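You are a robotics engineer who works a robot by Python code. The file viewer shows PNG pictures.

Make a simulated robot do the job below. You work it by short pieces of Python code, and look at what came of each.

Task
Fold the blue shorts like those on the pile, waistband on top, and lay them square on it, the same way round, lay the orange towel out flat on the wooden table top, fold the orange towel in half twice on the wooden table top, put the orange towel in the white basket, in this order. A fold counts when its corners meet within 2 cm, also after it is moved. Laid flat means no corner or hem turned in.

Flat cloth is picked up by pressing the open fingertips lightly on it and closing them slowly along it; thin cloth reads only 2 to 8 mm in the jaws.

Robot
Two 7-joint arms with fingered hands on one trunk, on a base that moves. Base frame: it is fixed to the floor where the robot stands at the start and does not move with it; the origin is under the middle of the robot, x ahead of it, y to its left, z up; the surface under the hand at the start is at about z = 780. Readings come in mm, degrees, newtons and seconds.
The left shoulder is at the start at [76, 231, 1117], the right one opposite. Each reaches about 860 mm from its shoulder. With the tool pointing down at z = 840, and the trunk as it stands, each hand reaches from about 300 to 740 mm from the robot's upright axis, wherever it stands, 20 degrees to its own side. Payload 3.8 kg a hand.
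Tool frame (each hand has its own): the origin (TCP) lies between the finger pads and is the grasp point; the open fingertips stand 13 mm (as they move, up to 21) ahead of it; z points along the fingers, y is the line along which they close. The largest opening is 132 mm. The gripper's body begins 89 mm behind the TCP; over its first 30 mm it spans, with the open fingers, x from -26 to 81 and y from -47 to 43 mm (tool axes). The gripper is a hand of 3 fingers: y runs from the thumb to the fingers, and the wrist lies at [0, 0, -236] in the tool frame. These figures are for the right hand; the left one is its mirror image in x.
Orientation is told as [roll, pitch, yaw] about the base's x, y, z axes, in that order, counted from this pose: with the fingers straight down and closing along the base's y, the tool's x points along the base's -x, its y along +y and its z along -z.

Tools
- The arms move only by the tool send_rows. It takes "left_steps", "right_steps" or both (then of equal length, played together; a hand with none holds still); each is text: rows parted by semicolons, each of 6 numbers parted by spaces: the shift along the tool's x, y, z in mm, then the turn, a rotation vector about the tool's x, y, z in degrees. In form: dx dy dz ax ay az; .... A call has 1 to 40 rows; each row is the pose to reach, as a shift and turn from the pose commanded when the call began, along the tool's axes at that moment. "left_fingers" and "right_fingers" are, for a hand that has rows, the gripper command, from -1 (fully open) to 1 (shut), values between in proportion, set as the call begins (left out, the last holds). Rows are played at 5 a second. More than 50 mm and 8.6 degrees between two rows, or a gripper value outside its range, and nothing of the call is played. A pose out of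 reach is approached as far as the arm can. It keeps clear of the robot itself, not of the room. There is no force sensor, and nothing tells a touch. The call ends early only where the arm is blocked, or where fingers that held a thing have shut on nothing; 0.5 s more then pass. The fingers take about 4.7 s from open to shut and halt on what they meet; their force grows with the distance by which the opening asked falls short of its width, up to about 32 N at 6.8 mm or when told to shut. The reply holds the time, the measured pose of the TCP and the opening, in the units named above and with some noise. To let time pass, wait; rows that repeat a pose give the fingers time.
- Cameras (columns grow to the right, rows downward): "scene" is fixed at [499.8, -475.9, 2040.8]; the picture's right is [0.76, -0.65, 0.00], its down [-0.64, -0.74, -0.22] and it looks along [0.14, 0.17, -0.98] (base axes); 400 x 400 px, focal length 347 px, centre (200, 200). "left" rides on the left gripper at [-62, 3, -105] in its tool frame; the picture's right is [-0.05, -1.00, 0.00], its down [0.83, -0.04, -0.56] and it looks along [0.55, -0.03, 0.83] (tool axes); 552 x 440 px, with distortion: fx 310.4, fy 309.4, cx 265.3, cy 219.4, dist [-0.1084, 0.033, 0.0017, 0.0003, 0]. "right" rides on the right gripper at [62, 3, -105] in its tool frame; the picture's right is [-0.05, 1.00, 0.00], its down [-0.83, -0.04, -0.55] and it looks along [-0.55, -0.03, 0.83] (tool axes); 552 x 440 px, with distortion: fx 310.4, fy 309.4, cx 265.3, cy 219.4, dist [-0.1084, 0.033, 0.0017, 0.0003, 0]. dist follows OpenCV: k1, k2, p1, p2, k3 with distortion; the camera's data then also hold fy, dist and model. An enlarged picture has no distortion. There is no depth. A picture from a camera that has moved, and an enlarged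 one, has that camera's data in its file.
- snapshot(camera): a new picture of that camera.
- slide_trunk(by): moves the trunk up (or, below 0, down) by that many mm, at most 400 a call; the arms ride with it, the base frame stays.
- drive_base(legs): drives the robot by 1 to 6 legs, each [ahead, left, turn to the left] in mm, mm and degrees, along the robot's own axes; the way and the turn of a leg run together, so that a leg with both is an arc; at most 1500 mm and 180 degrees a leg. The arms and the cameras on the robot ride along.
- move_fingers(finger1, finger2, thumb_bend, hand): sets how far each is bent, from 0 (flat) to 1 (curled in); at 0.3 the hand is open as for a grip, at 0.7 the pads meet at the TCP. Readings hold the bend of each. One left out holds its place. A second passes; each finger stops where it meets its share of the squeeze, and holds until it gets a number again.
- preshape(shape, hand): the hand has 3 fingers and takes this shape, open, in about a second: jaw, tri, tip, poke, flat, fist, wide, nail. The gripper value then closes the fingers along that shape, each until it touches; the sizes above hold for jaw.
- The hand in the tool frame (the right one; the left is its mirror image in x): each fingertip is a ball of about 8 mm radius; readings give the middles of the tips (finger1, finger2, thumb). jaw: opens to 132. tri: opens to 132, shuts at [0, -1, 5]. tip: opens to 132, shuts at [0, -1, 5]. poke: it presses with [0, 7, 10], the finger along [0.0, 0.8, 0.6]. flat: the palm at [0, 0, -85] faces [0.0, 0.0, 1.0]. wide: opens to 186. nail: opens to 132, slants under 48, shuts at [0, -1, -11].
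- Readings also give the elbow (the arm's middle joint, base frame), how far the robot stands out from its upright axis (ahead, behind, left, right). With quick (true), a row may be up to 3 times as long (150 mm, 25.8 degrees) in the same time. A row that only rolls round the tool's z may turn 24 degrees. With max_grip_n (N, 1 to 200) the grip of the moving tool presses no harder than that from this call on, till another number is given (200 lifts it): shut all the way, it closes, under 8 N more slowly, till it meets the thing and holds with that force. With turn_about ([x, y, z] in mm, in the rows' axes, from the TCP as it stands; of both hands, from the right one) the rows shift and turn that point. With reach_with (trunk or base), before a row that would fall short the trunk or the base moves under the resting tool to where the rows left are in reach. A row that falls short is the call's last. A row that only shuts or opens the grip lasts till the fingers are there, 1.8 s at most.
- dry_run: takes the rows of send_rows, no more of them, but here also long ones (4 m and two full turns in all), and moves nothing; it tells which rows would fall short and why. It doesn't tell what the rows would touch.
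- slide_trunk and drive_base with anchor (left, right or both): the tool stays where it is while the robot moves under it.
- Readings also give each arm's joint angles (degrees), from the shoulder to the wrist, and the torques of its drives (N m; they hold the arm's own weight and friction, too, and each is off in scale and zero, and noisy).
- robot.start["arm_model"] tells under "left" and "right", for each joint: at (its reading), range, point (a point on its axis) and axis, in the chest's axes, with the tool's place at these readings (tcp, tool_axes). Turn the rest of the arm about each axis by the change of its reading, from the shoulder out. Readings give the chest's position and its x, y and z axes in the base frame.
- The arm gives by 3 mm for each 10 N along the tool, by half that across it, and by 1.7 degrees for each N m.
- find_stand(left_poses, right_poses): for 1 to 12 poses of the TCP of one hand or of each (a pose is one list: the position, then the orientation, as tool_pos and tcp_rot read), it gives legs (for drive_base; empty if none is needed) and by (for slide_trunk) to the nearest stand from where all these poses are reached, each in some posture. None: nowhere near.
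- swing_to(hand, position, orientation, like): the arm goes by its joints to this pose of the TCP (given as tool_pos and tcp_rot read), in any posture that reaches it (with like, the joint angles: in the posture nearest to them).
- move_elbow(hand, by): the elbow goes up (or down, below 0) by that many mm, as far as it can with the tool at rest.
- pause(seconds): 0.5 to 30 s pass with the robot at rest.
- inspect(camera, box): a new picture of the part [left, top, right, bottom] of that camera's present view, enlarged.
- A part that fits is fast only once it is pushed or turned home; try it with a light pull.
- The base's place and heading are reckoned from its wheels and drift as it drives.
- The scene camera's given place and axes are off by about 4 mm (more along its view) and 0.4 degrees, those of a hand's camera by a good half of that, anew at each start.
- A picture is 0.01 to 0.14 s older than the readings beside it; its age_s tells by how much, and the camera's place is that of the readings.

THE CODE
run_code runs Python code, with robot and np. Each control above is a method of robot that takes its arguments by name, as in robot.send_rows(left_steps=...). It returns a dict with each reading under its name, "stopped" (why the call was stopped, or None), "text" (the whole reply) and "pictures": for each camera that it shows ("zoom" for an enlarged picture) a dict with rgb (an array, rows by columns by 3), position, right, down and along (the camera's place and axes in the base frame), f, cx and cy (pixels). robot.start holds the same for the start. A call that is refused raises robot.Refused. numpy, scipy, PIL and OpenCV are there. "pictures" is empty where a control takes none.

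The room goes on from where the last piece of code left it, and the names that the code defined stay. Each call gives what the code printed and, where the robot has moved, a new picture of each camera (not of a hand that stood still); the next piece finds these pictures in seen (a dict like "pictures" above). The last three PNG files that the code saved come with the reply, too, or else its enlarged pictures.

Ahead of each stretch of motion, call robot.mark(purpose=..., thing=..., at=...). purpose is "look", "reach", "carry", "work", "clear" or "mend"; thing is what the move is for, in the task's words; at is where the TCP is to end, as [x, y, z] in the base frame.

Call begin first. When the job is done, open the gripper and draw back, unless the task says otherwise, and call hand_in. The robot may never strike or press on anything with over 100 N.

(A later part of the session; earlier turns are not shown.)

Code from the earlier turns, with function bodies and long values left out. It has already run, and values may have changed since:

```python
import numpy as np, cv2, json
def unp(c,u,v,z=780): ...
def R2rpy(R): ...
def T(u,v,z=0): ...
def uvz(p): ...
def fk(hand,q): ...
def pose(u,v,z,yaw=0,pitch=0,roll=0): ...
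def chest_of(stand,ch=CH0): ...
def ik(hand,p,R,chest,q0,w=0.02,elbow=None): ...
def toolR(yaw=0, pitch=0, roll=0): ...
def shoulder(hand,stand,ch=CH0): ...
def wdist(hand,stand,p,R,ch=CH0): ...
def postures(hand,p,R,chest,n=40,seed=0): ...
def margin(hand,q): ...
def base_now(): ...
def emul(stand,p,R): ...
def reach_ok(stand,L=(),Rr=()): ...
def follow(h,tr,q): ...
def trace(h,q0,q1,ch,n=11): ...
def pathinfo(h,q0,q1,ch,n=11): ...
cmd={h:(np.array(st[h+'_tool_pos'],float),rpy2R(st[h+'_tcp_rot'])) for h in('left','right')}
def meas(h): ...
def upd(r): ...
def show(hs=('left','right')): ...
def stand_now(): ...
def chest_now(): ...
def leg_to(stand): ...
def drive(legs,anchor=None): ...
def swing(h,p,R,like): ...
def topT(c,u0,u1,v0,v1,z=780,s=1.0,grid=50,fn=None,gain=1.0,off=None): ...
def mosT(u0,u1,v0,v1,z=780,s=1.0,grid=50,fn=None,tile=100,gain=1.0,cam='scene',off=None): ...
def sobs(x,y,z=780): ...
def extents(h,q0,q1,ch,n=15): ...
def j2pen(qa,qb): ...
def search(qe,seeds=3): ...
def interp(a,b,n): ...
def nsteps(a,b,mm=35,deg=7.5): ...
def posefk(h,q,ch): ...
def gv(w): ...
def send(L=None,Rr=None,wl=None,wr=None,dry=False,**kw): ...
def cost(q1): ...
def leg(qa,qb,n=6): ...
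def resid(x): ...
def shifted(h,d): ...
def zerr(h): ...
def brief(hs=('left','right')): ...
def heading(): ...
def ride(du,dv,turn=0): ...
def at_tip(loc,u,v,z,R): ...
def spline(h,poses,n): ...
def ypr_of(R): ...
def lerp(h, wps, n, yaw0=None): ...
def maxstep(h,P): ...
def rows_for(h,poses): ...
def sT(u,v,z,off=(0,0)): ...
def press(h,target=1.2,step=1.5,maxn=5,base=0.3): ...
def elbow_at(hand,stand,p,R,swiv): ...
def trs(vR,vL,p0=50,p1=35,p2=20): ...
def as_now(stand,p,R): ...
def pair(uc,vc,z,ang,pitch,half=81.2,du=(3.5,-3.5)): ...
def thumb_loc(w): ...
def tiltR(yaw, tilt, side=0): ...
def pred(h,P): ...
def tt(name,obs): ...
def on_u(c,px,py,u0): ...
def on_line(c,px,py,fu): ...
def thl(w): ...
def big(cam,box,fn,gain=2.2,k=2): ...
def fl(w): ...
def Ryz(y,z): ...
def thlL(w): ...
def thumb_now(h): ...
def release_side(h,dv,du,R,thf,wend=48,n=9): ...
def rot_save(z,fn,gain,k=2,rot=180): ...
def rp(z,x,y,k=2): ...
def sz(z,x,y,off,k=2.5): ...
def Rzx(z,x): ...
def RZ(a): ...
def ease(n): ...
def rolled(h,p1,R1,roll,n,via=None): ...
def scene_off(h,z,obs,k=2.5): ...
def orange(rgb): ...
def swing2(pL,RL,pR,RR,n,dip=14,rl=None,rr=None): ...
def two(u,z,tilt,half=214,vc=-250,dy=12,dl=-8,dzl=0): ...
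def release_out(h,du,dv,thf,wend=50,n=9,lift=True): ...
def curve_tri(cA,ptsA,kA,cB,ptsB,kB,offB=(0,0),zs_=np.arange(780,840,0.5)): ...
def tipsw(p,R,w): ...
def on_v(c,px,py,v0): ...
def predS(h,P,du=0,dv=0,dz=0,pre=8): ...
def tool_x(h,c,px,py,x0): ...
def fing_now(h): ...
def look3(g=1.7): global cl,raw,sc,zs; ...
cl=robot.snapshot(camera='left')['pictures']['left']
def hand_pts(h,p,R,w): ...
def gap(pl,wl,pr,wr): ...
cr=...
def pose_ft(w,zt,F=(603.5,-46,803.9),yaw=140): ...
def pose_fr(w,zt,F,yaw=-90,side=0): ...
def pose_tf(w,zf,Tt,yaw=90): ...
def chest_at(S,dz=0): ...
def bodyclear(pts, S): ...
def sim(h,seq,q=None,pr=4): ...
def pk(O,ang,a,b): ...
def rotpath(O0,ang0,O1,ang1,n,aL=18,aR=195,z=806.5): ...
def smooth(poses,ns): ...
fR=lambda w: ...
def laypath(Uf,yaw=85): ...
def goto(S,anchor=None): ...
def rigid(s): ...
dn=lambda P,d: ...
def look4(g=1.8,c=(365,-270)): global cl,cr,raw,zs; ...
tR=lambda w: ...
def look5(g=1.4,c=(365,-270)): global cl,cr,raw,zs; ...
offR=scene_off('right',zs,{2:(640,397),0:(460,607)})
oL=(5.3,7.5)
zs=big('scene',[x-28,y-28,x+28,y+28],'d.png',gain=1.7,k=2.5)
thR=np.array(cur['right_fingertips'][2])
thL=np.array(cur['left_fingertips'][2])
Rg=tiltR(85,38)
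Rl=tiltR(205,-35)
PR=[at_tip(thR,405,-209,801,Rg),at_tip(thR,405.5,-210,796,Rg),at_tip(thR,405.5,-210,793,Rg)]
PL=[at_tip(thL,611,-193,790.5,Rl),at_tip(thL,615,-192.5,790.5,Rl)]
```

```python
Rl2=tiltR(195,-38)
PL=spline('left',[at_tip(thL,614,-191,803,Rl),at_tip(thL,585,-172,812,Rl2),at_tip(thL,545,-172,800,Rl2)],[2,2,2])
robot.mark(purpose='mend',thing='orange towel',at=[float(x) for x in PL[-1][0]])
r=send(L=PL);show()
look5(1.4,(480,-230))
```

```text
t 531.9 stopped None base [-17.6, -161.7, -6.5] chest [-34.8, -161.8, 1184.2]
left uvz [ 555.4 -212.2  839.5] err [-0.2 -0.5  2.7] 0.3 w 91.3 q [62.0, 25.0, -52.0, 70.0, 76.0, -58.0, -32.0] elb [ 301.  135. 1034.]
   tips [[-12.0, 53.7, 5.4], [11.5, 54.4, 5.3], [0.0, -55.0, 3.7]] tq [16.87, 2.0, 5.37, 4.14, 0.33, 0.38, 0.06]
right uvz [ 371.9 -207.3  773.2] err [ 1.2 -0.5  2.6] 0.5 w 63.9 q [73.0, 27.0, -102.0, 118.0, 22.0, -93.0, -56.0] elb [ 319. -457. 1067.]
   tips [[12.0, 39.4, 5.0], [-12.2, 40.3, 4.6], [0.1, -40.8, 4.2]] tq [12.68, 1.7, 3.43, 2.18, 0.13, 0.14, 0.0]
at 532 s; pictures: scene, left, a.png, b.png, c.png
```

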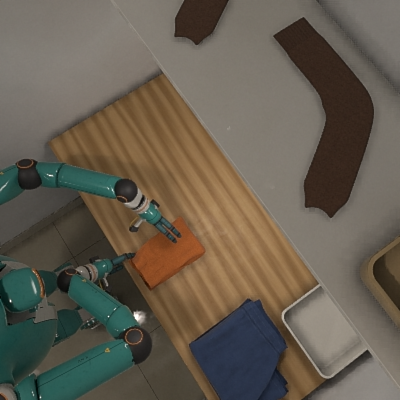

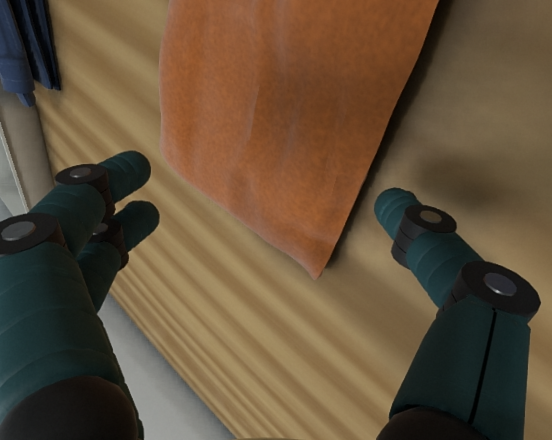

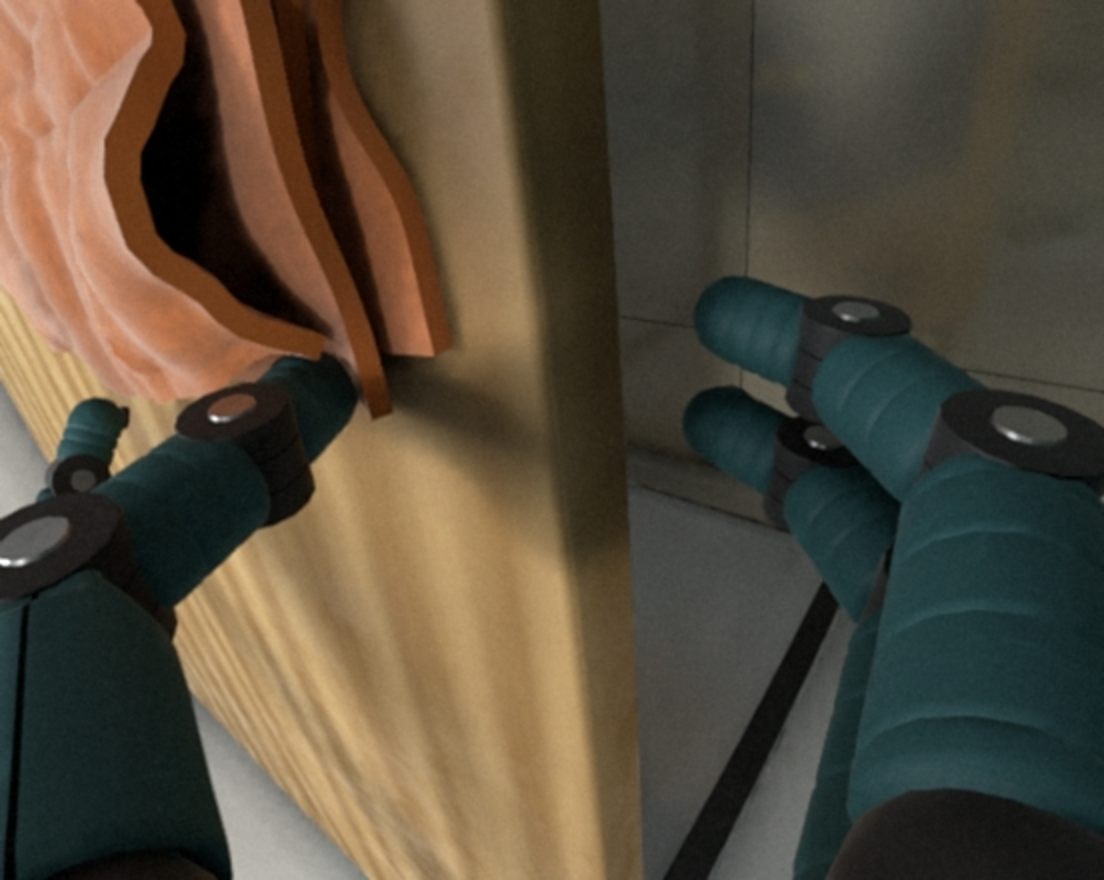

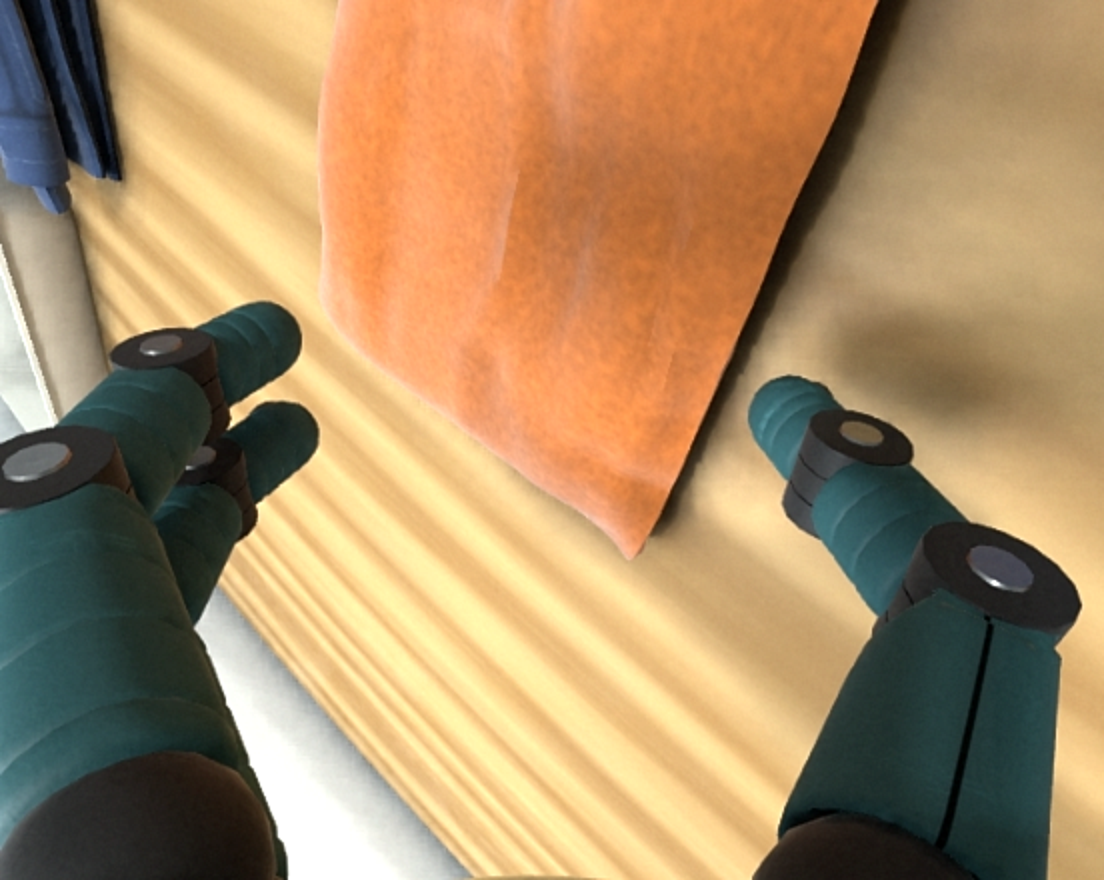

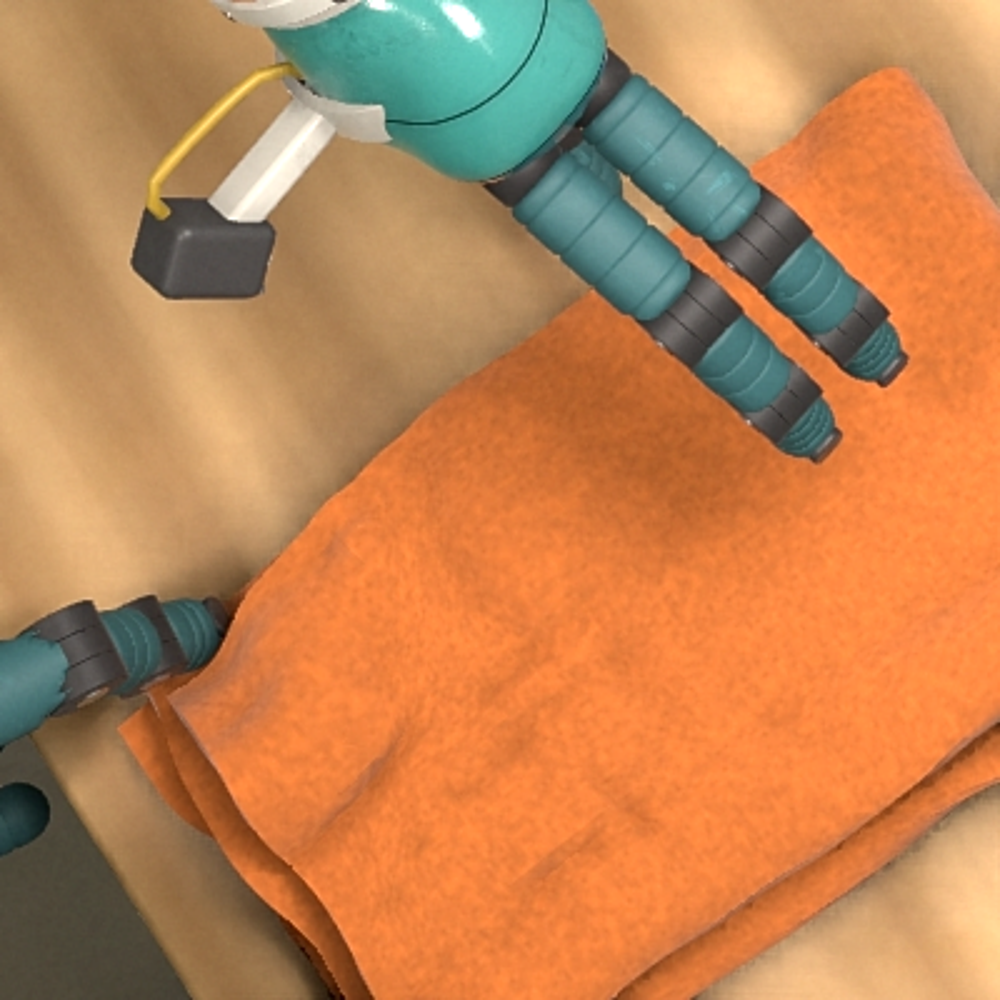

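```python
tt('closed',[(cl,632/2,558/2),sz(zs,893,68,oL)])
for (x,y) in [(632,558),(660,510),(700,420),(760,290),(820,160),(560,500),(480,445)]:
    print((x,y),uvz(unp(cl,x/2,y/2,792)).round(1))
print(uvz(cl['position']).round())
tt('L4',[(cr,321/2,359/2),sz(zs,167,697,offR)])
tt('L1',[(cr,435/2,356/2),sz(zs,118,731,offR)])
zz=big('scene',[124,250,144,270],'c.png',gain=1.7,k=2.5)
```

```text
closed [ 622.7 -186.1  791.7] [0.3 0.3]
(632, 558) [ 622.3 -186.3  792. ]
(660, 510) [ 599.2 -186.9  792. ]
(700, 420) [ 566.6 -190.4  792. ]
(760, 290) [ 530.1 -193.5  792. ]
(820, 160) [ 501.9 -195.6  792. ]
(560, 500) [ 622.2 -215.5  792. ]
(480, 445) [ 625.9 -250.2  792. ]
[ 478. -169.  923.]
L4 [ 393.8 -224.   802.3] [1.4 1.4]
L1 [ 378.2 -222.2  789.7] [1.3 1.3]
at 532 s; pictures: c.png
```

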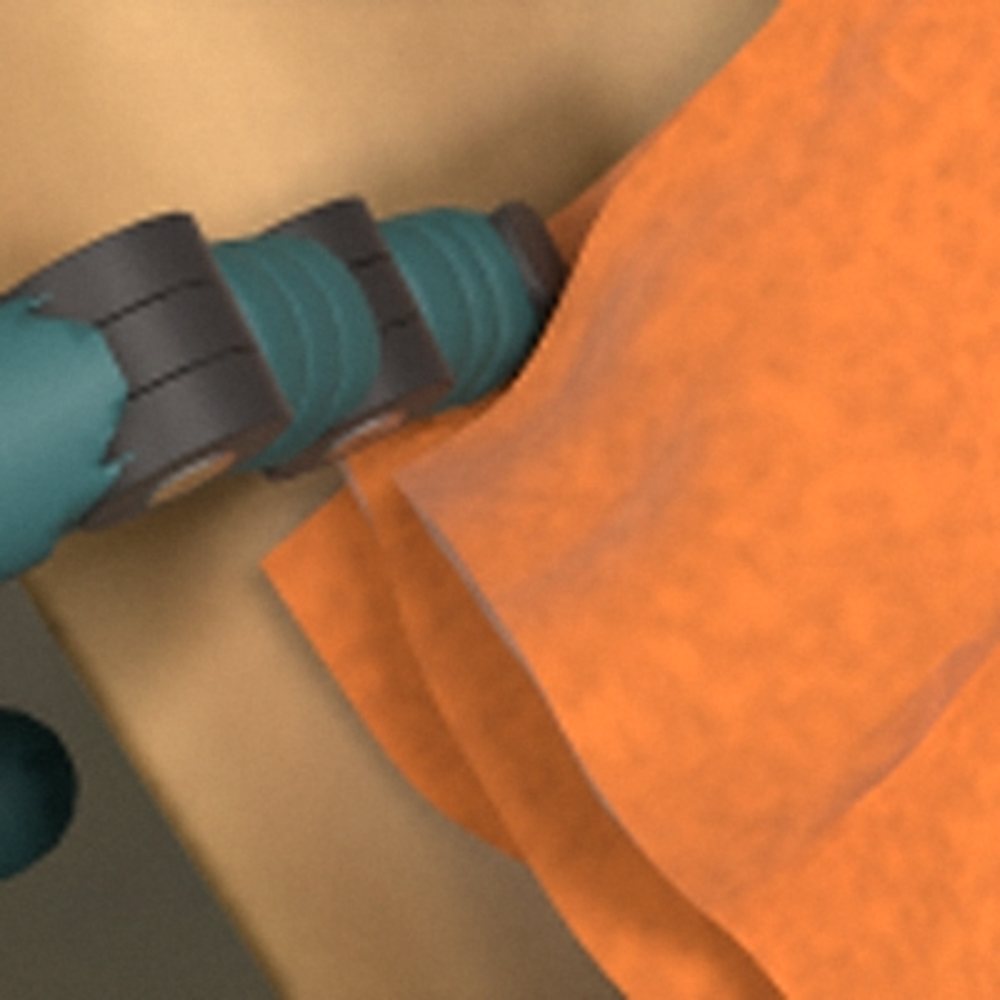

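```python
PL=spline('left',[at_tip(thL,585,-183,812,Rl2),at_tip(thL,610,-193,803,Rl),at_tip(thL,611,-193.5,788,Rl)],[2,2,2])
PR=[cmd['right']]*7+[at_tip(thR,401.5,-211,793.5,Rg),at_tip(thR,397.5,-212.5,793.5,Rg),at_tip(thR,393.5,-214,793.5,Rg)]
robot.mark(purpose='mend',thing='orange towel',at=[float(x) for x in PR[-1][0]])
r=send(L=PL,Rr=PR);show()
look5(1.4,(480,-230))
zz=big('scene',[124,250,144,270],'b.png',gain=1.7,k=2.5)
```

```text
t 534.4 stopped None base [-17.6, -161.7, -6.5] chest [-35.0, -161.7, 1184.2]
left uvz [ 629.4 -232.6  826.5] err [ 0.2 -0.2  3.9] 0.4 w 91.3 q [72.0, 12.0, -51.0, 40.0, 76.0, -54.0, -35.0] elb [ 321.   45. 1066.]
   tips [[-12.0, 53.7, 5.4], [11.5, 54.4, 5.3], [0.2, -53.3, 3.9]] tq [16.14, 1.19, 2.98, 3.41, -0.01, 0.45, 0.07]
right uvz [ 359.5 -211.1  772.8] err [ 0.8 -0.2  1.7] 0.4 w 63.3 q [72.0, 27.0, -103.0, 119.0, 21.0, -94.0, -55.0] elb [ 317. -459. 1064.]
   tips [[12.0, 39.4, 5.0], [-12.2, 40.3, 4.6], [0.6, -39.5, 4.3]] tq [13.24, 1.75, 3.71, 1.96, 0.05, -0.05, 0.01]
at 534 s; pictures: scene, right, left, a.png, c.png, b.png
```

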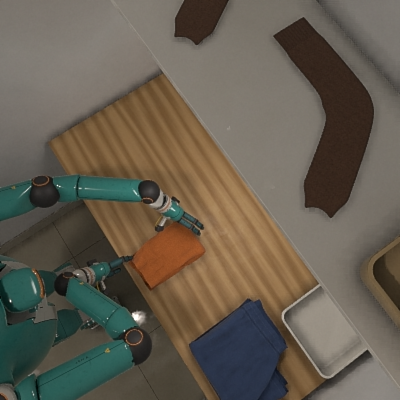

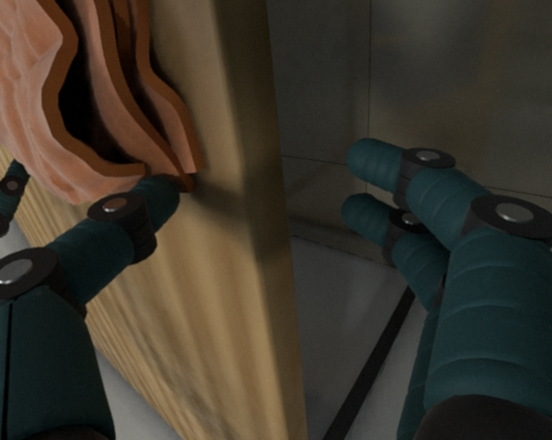

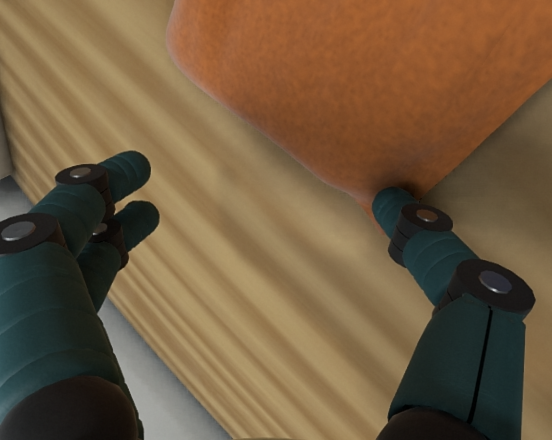

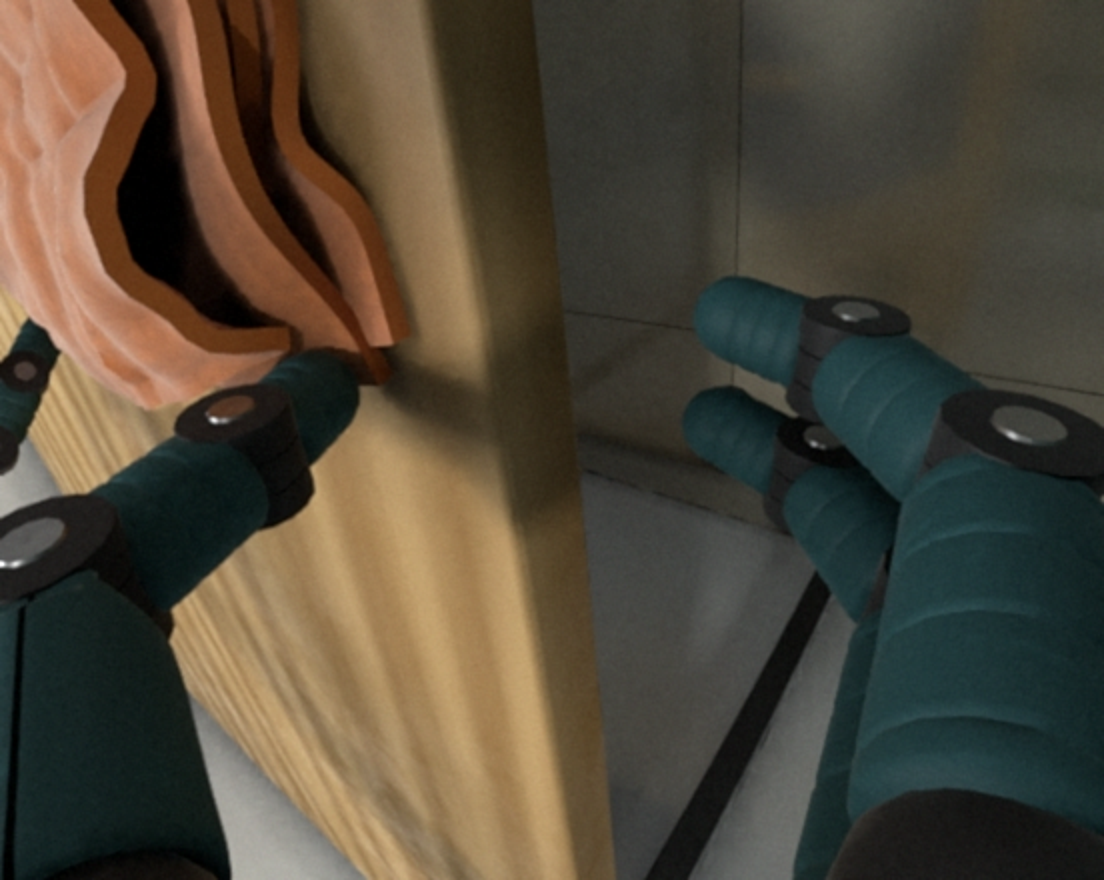

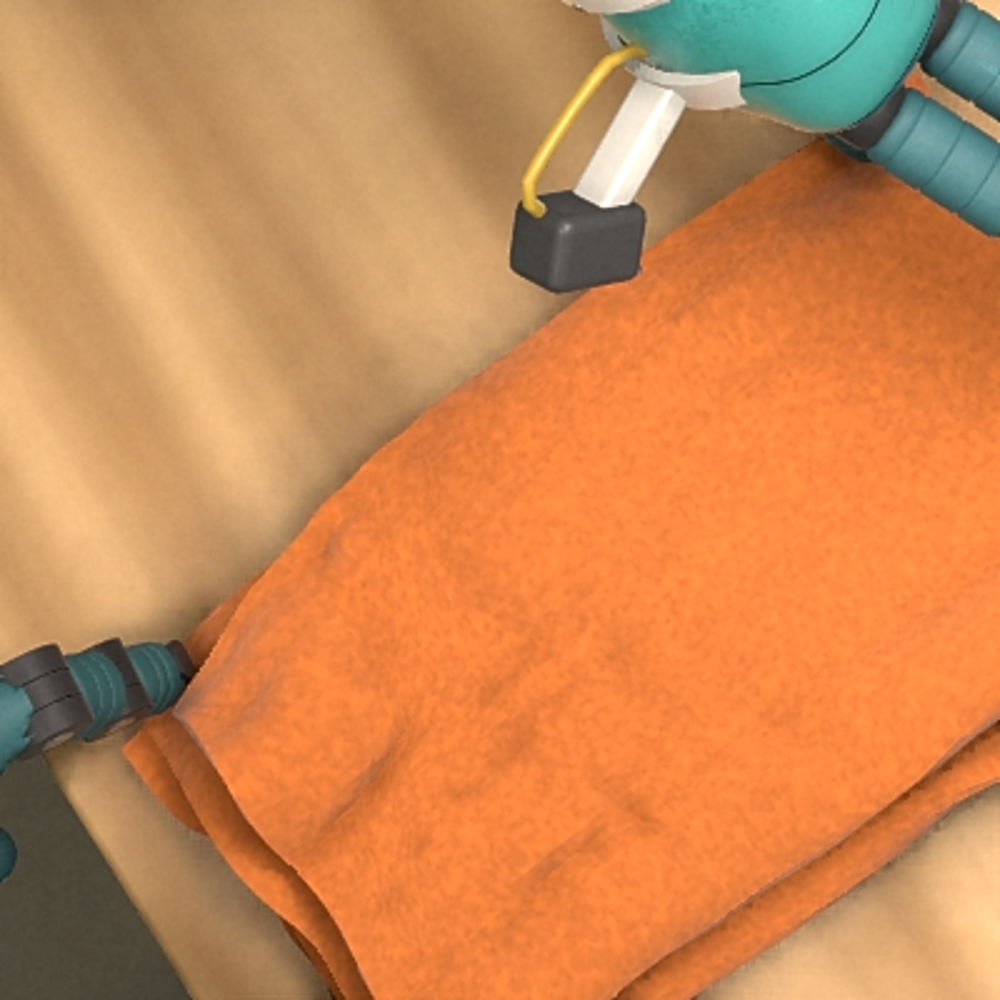

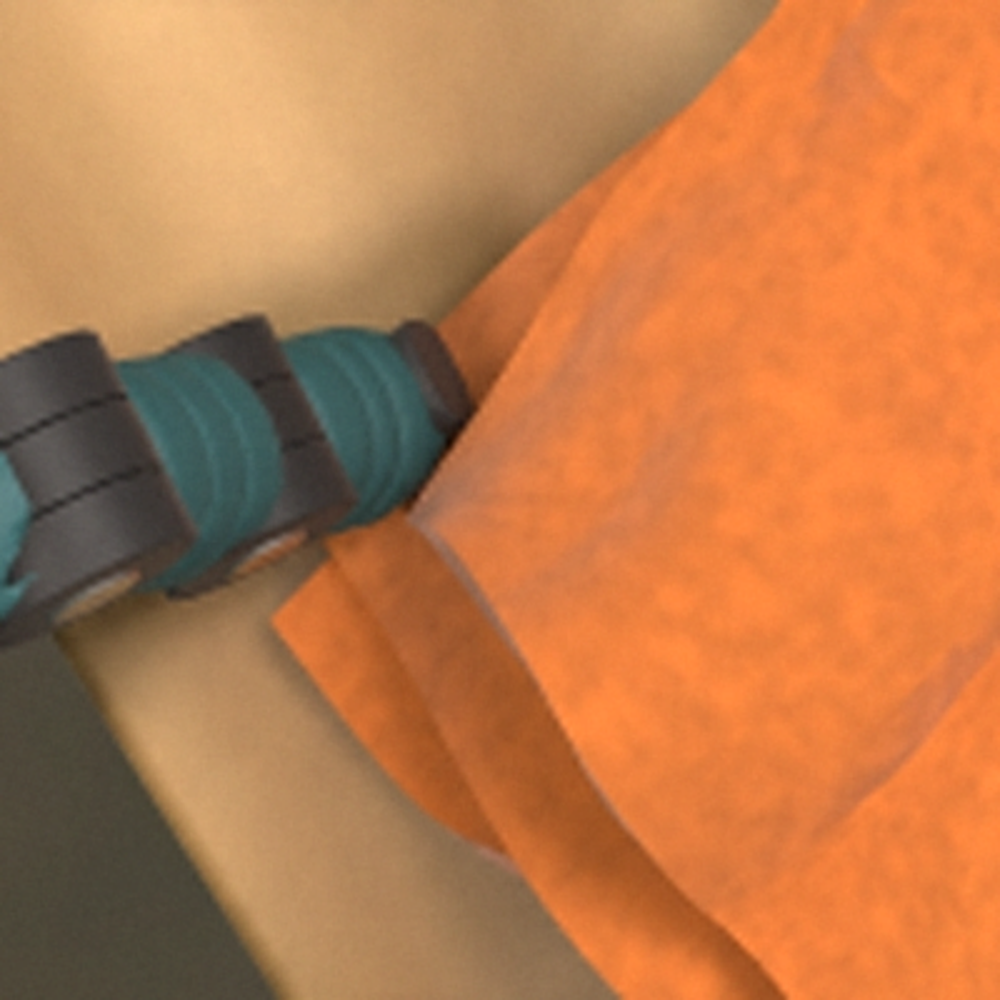

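```python
Rv=tiltR(180,-28)
PL=spline('left',[at_tip(thL,611,-192,806,Rl),(T(540,-170,865),tiltR(195,-32)),(T(400,-140,850),Rv)],[2,4,5])
PR=spline('right',[at_tip(thR,393.5,-211,803,Rg),at_tip(thR,396,-208,822,Rg),at_tip(thR,412,-255,835,Rg)],[2,2,4])
print(maxstep(PL) if False else '')
robot.mark(purpose='mend',thing='orange towel',at=[float(x) for x in PL[-1][0]])
r=send(L=PL,Rr=PR);show()
look5(1.4,(400,-230))
```

```text
t 537.2 stopped None base [-17.6, -161.7, -6.5] chest [-34.0, -161.8, 1183.7]
left uvz [ 400.3 -140.2  852.2] err [ 0.3 -0.2  2.2] 0.4 w 91.9 q [56.0, 44.0, -56.0, 108.0, 75.0, -69.0, -23.0] elb [ 265.  237. 1047.]
   tips [[-12.0, 53.7, 5.4], [11.5, 54.4, 5.3], [-0.2, -55.1, 3.8]] tq [13.68, 2.51, 6.09, 3.65, 0.25, 0.3, 0.05]
right uvz [ 377.2 -252.   814.8] err [-0.  -0.2  2.2] 0.3 w 63.6 q [76.0, 37.0, -100.0, 128.0, 24.0, -93.0, -58.0] elb [ 319. -506. 1103.]
   tips [[12.0, 39.4, 5.0], [-12.2, 40.3, 4.6], [-0.1, -40.9, 5.0]] tq [14.53, 2.2, 4.3, 1.98, -0.27, -0.14, -0.04]
at 537 s; pictures: scene, right, left, a.png, b.png, c.png
```

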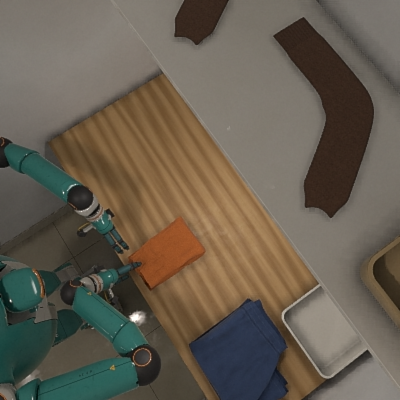

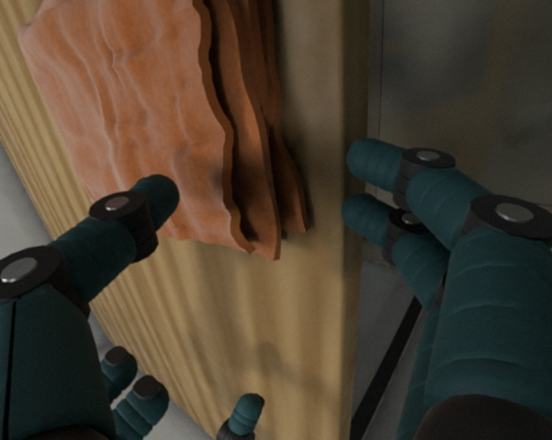

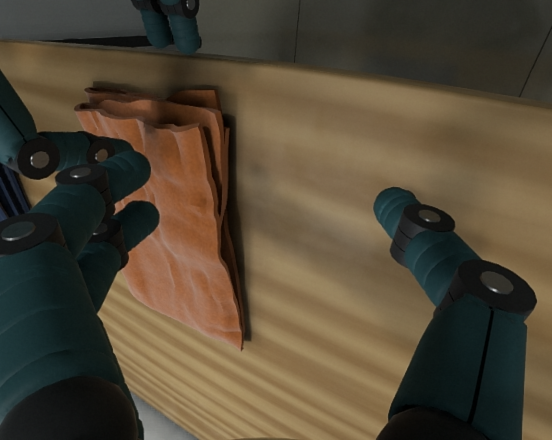

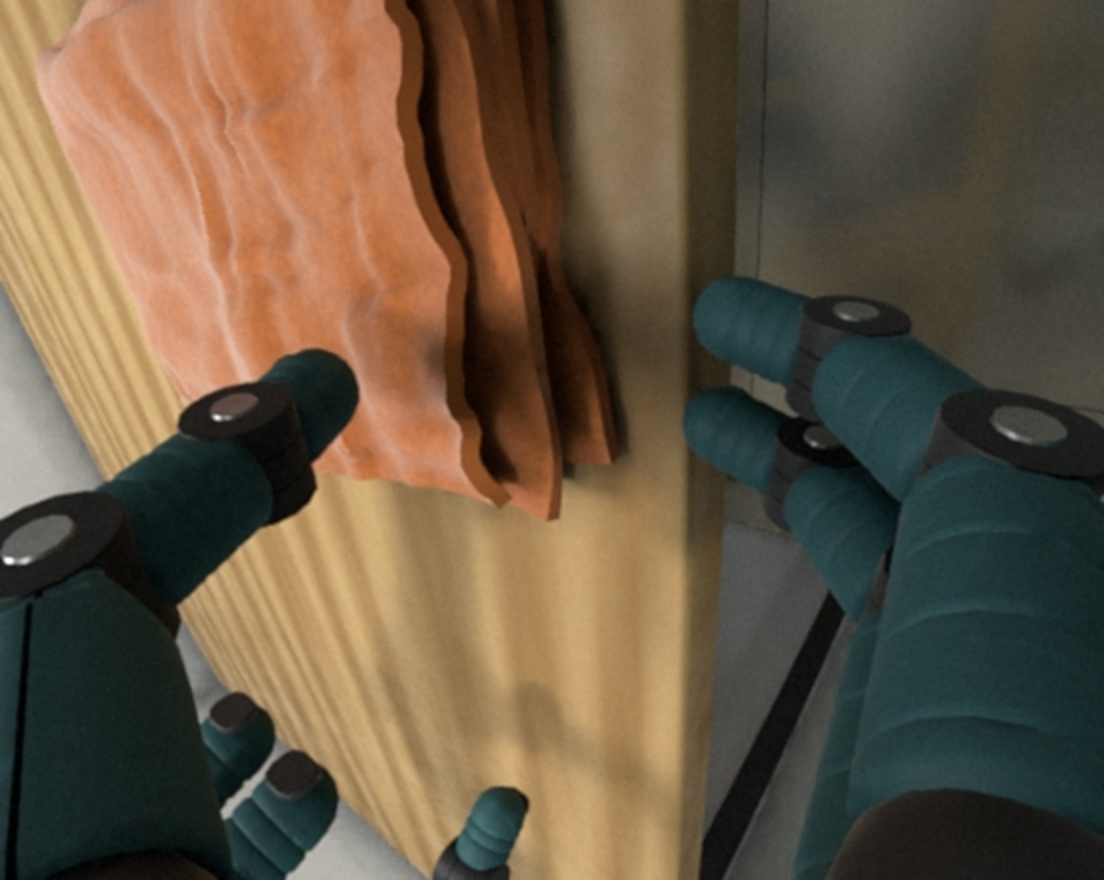

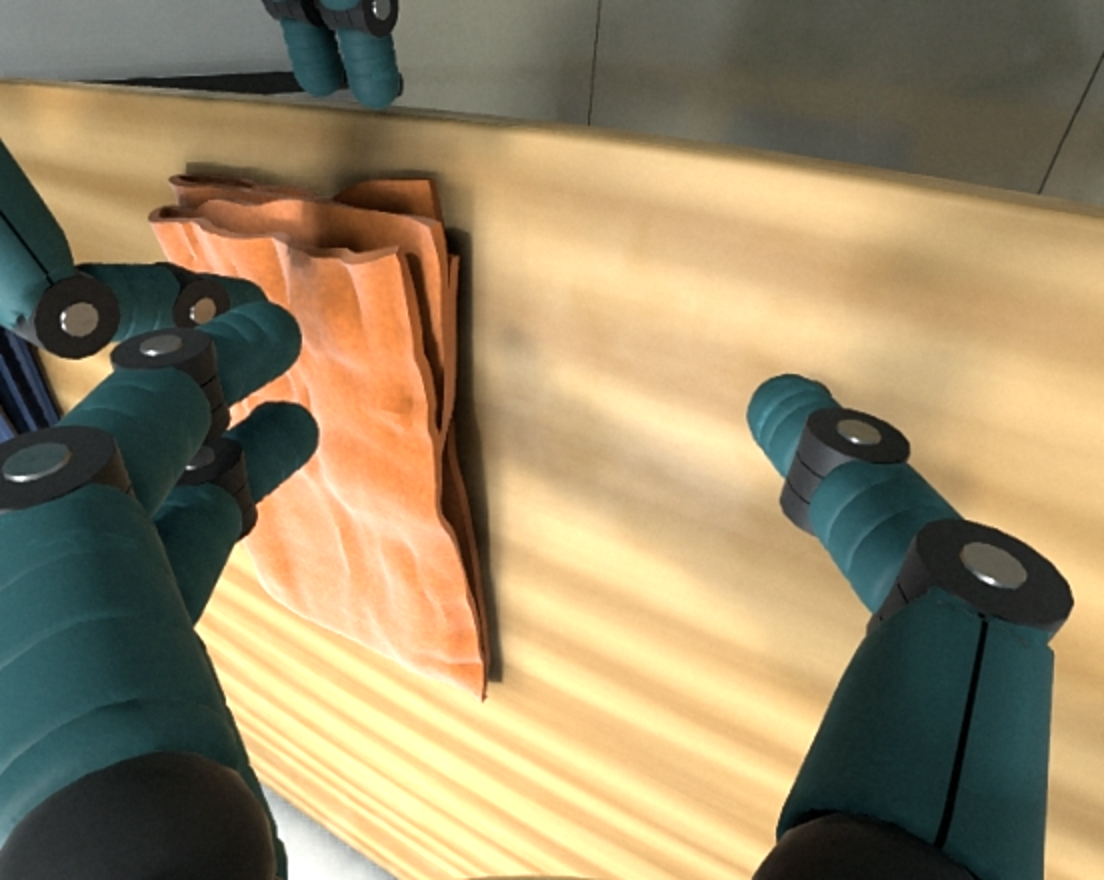

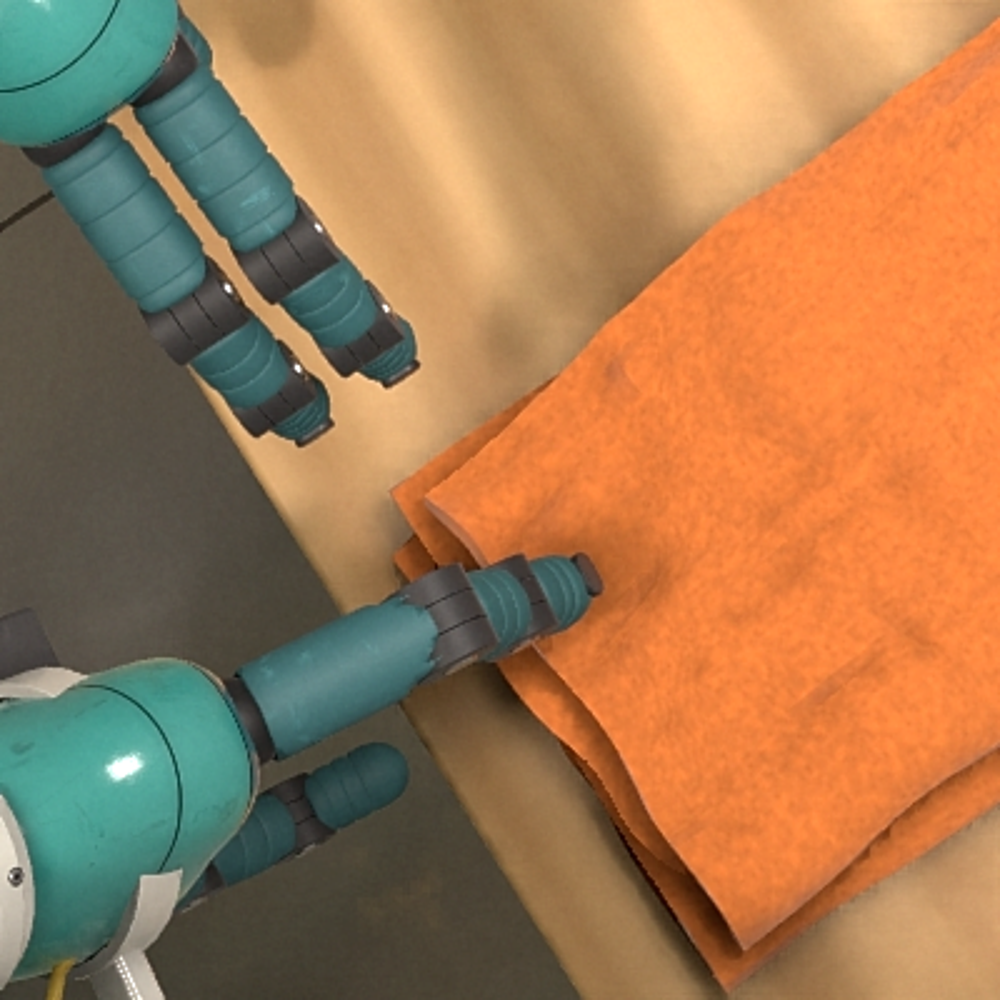

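```python
zl=big('left',[170,75,260,165],'b.png',gain=2.2,k=2.5)
zr=big('right',[230,190,320,280],'a.png',gain=2.0,k=2.5)
print(zl['rgb'].shape,zr['rgb'].shape)
```

```text
(443, 552, 3) (443, 552, 3)
at 537 s; pictures: b.png, a.png
```

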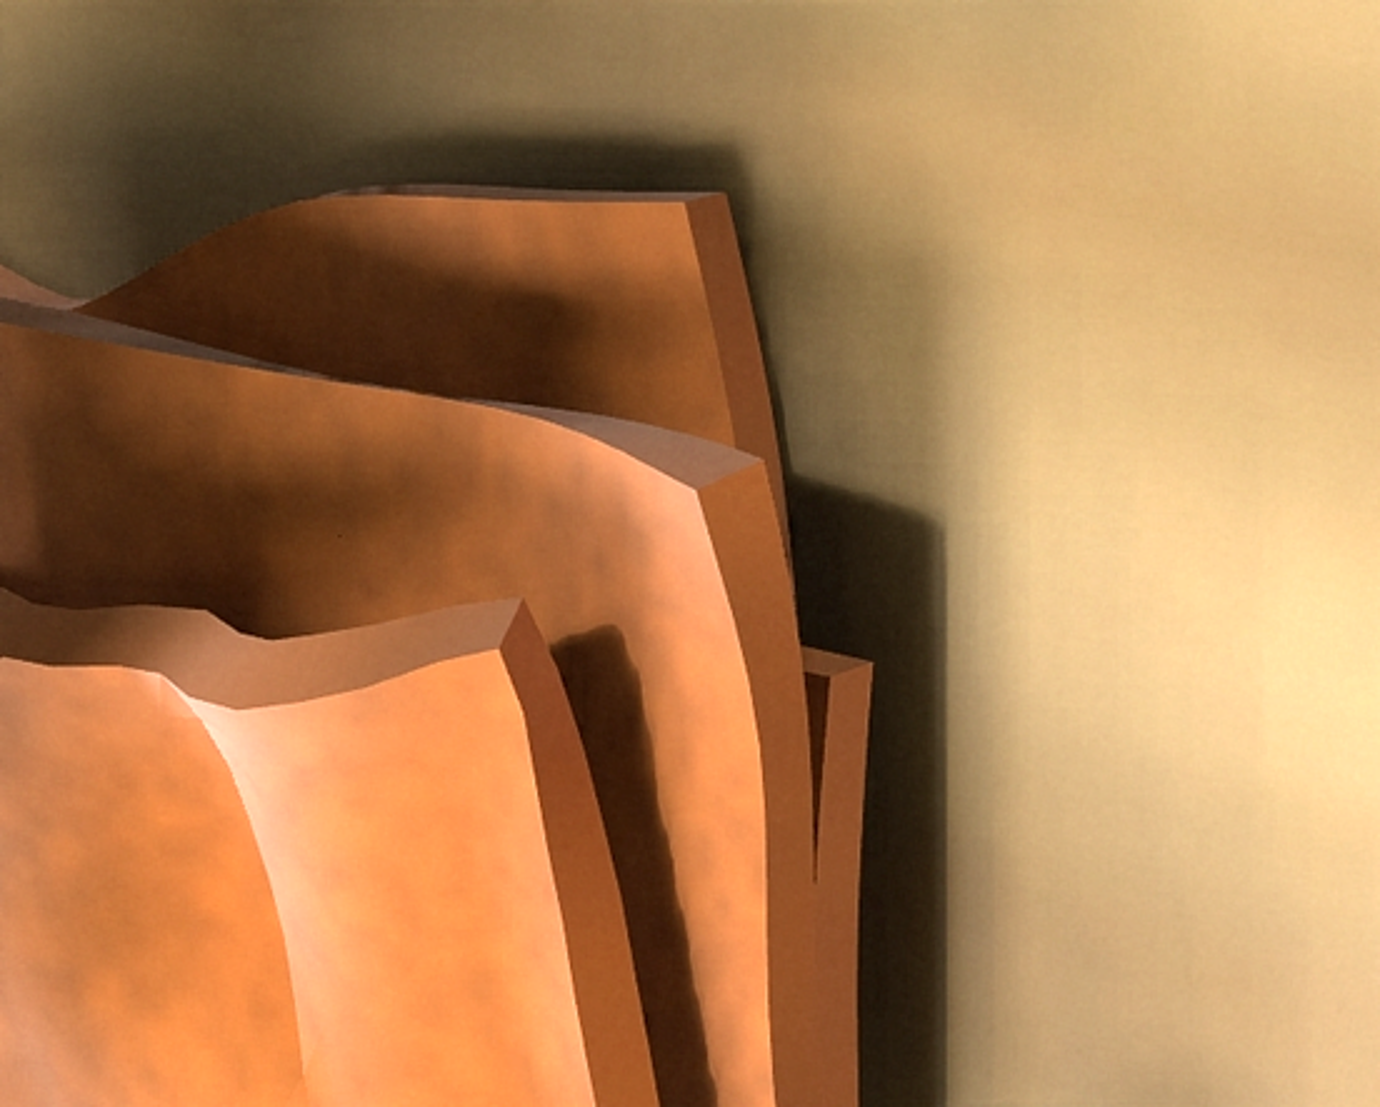

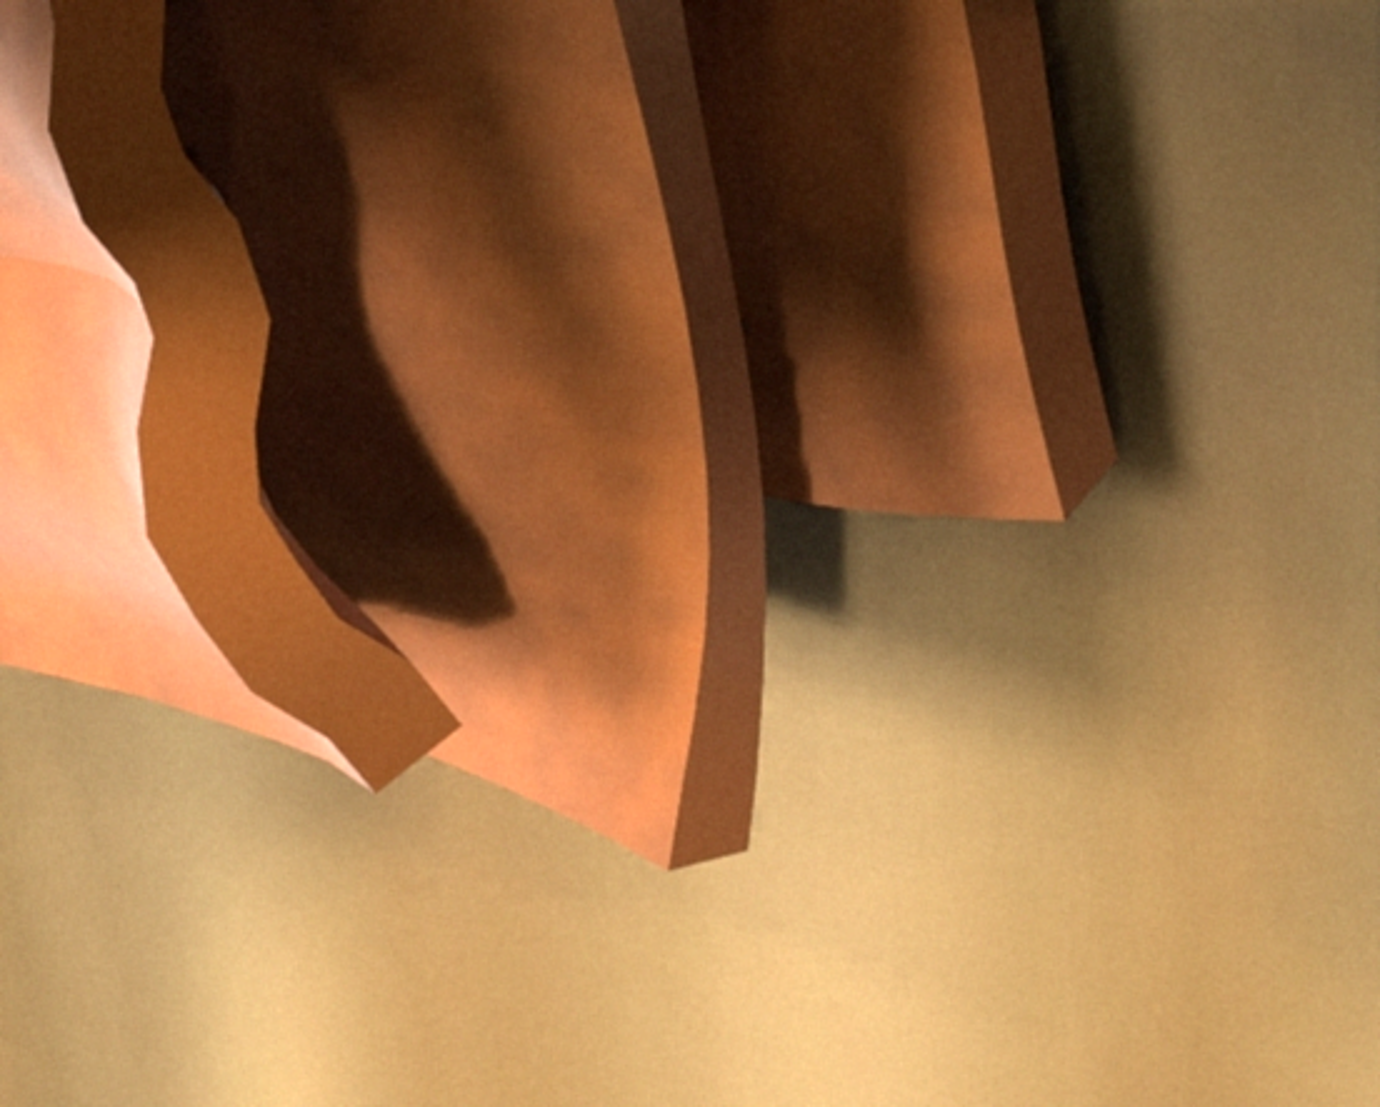

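```python
def shiftcam(c,d):
    c=dict(c);c['position']=np.array(c['position'])+T(d[0],d[1],0)+np.array([0,0,d[2] if len(d)>2 else 0]);return c
zlr=shiftcam(zl,(offR[0]-oL[0],offR[1]-oL[1]))
k=2.5
print('top faces, left+right (told-right)')
tt('L1',[(zlr,686/k,203/k),(zr,1064/k,520/k)])
tt('L3',[(zlr,698/k,490/k),(zr,670/k,870/k)])
tt('L4',[(zlr,499/k,651/k),(zr,376/k,793/k)])
print('left+scene')
tt('L1',[(zlr,686/k,203/k),sz(zs,394,556,offR)])
tt('L3',[(zlr,698/k,490/k),sz(zs,391,491,offR)])
tt('L4',[(zlr,499/k,651/k),sz(zs,425,497,offR)])
print('right+scene')
tt('L1',[(zr,1064/k,520/k),sz(zs,394,556,offR)])
tt('L3',[(zr,670/k,870/k),sz(zs,391,491,offR)])
tt('L4',[(zr,376/k,793/k),sz(zs,425,497,offR)])
for z in (788,791,794): print('L2',z,uvz(unp(zlr,831/k,676/k,z)).round(1))
```

```text
top faces, left+right (told-right)
L1 [ 378.1 -219.9  784.2] [2.1 2.1]
L3 [ 387.7 -208.6  800.1] [2.5 2.5]
L4 [ 395.1 -215.4  808.3] [3. 3.]
left+scene
L1 [ 376.1 -219.7  783.1] [0.2 0.2]
L3 [ 385.7 -208.5  798.2] [0.1 0.1]
L4 [ 392.8 -215.5  805.8] [0.3 0.3]
right+scene
L1 [ 377.4 -221.5  787.9] [1.3 1.3]
L3 [ 387.1 -210.5  803.6] [1.3 1.3]
L4 [ 394.2 -217.7  812.5] [1.2 1.2]
L2 788 [ 397.5 -207.8  788. ]
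L2 791 [ 396.3 -205.8  791. ]
L2 794 [ 395.2 -203.7  794. ]
at 537 s; pictures: none, as the robot has not moved
```

```python
zl2=big('left',[195,190,275,360],'b.png',gain=2.4,k=2.5)
print(zl2['rgb'].shape)
mosT(350,650,-260,-160,z=795,s=4,fn='c.png',gain=1.6)
```

```text
(443, 552, 3)
at 537 s; pictures: b.png, c.png
```

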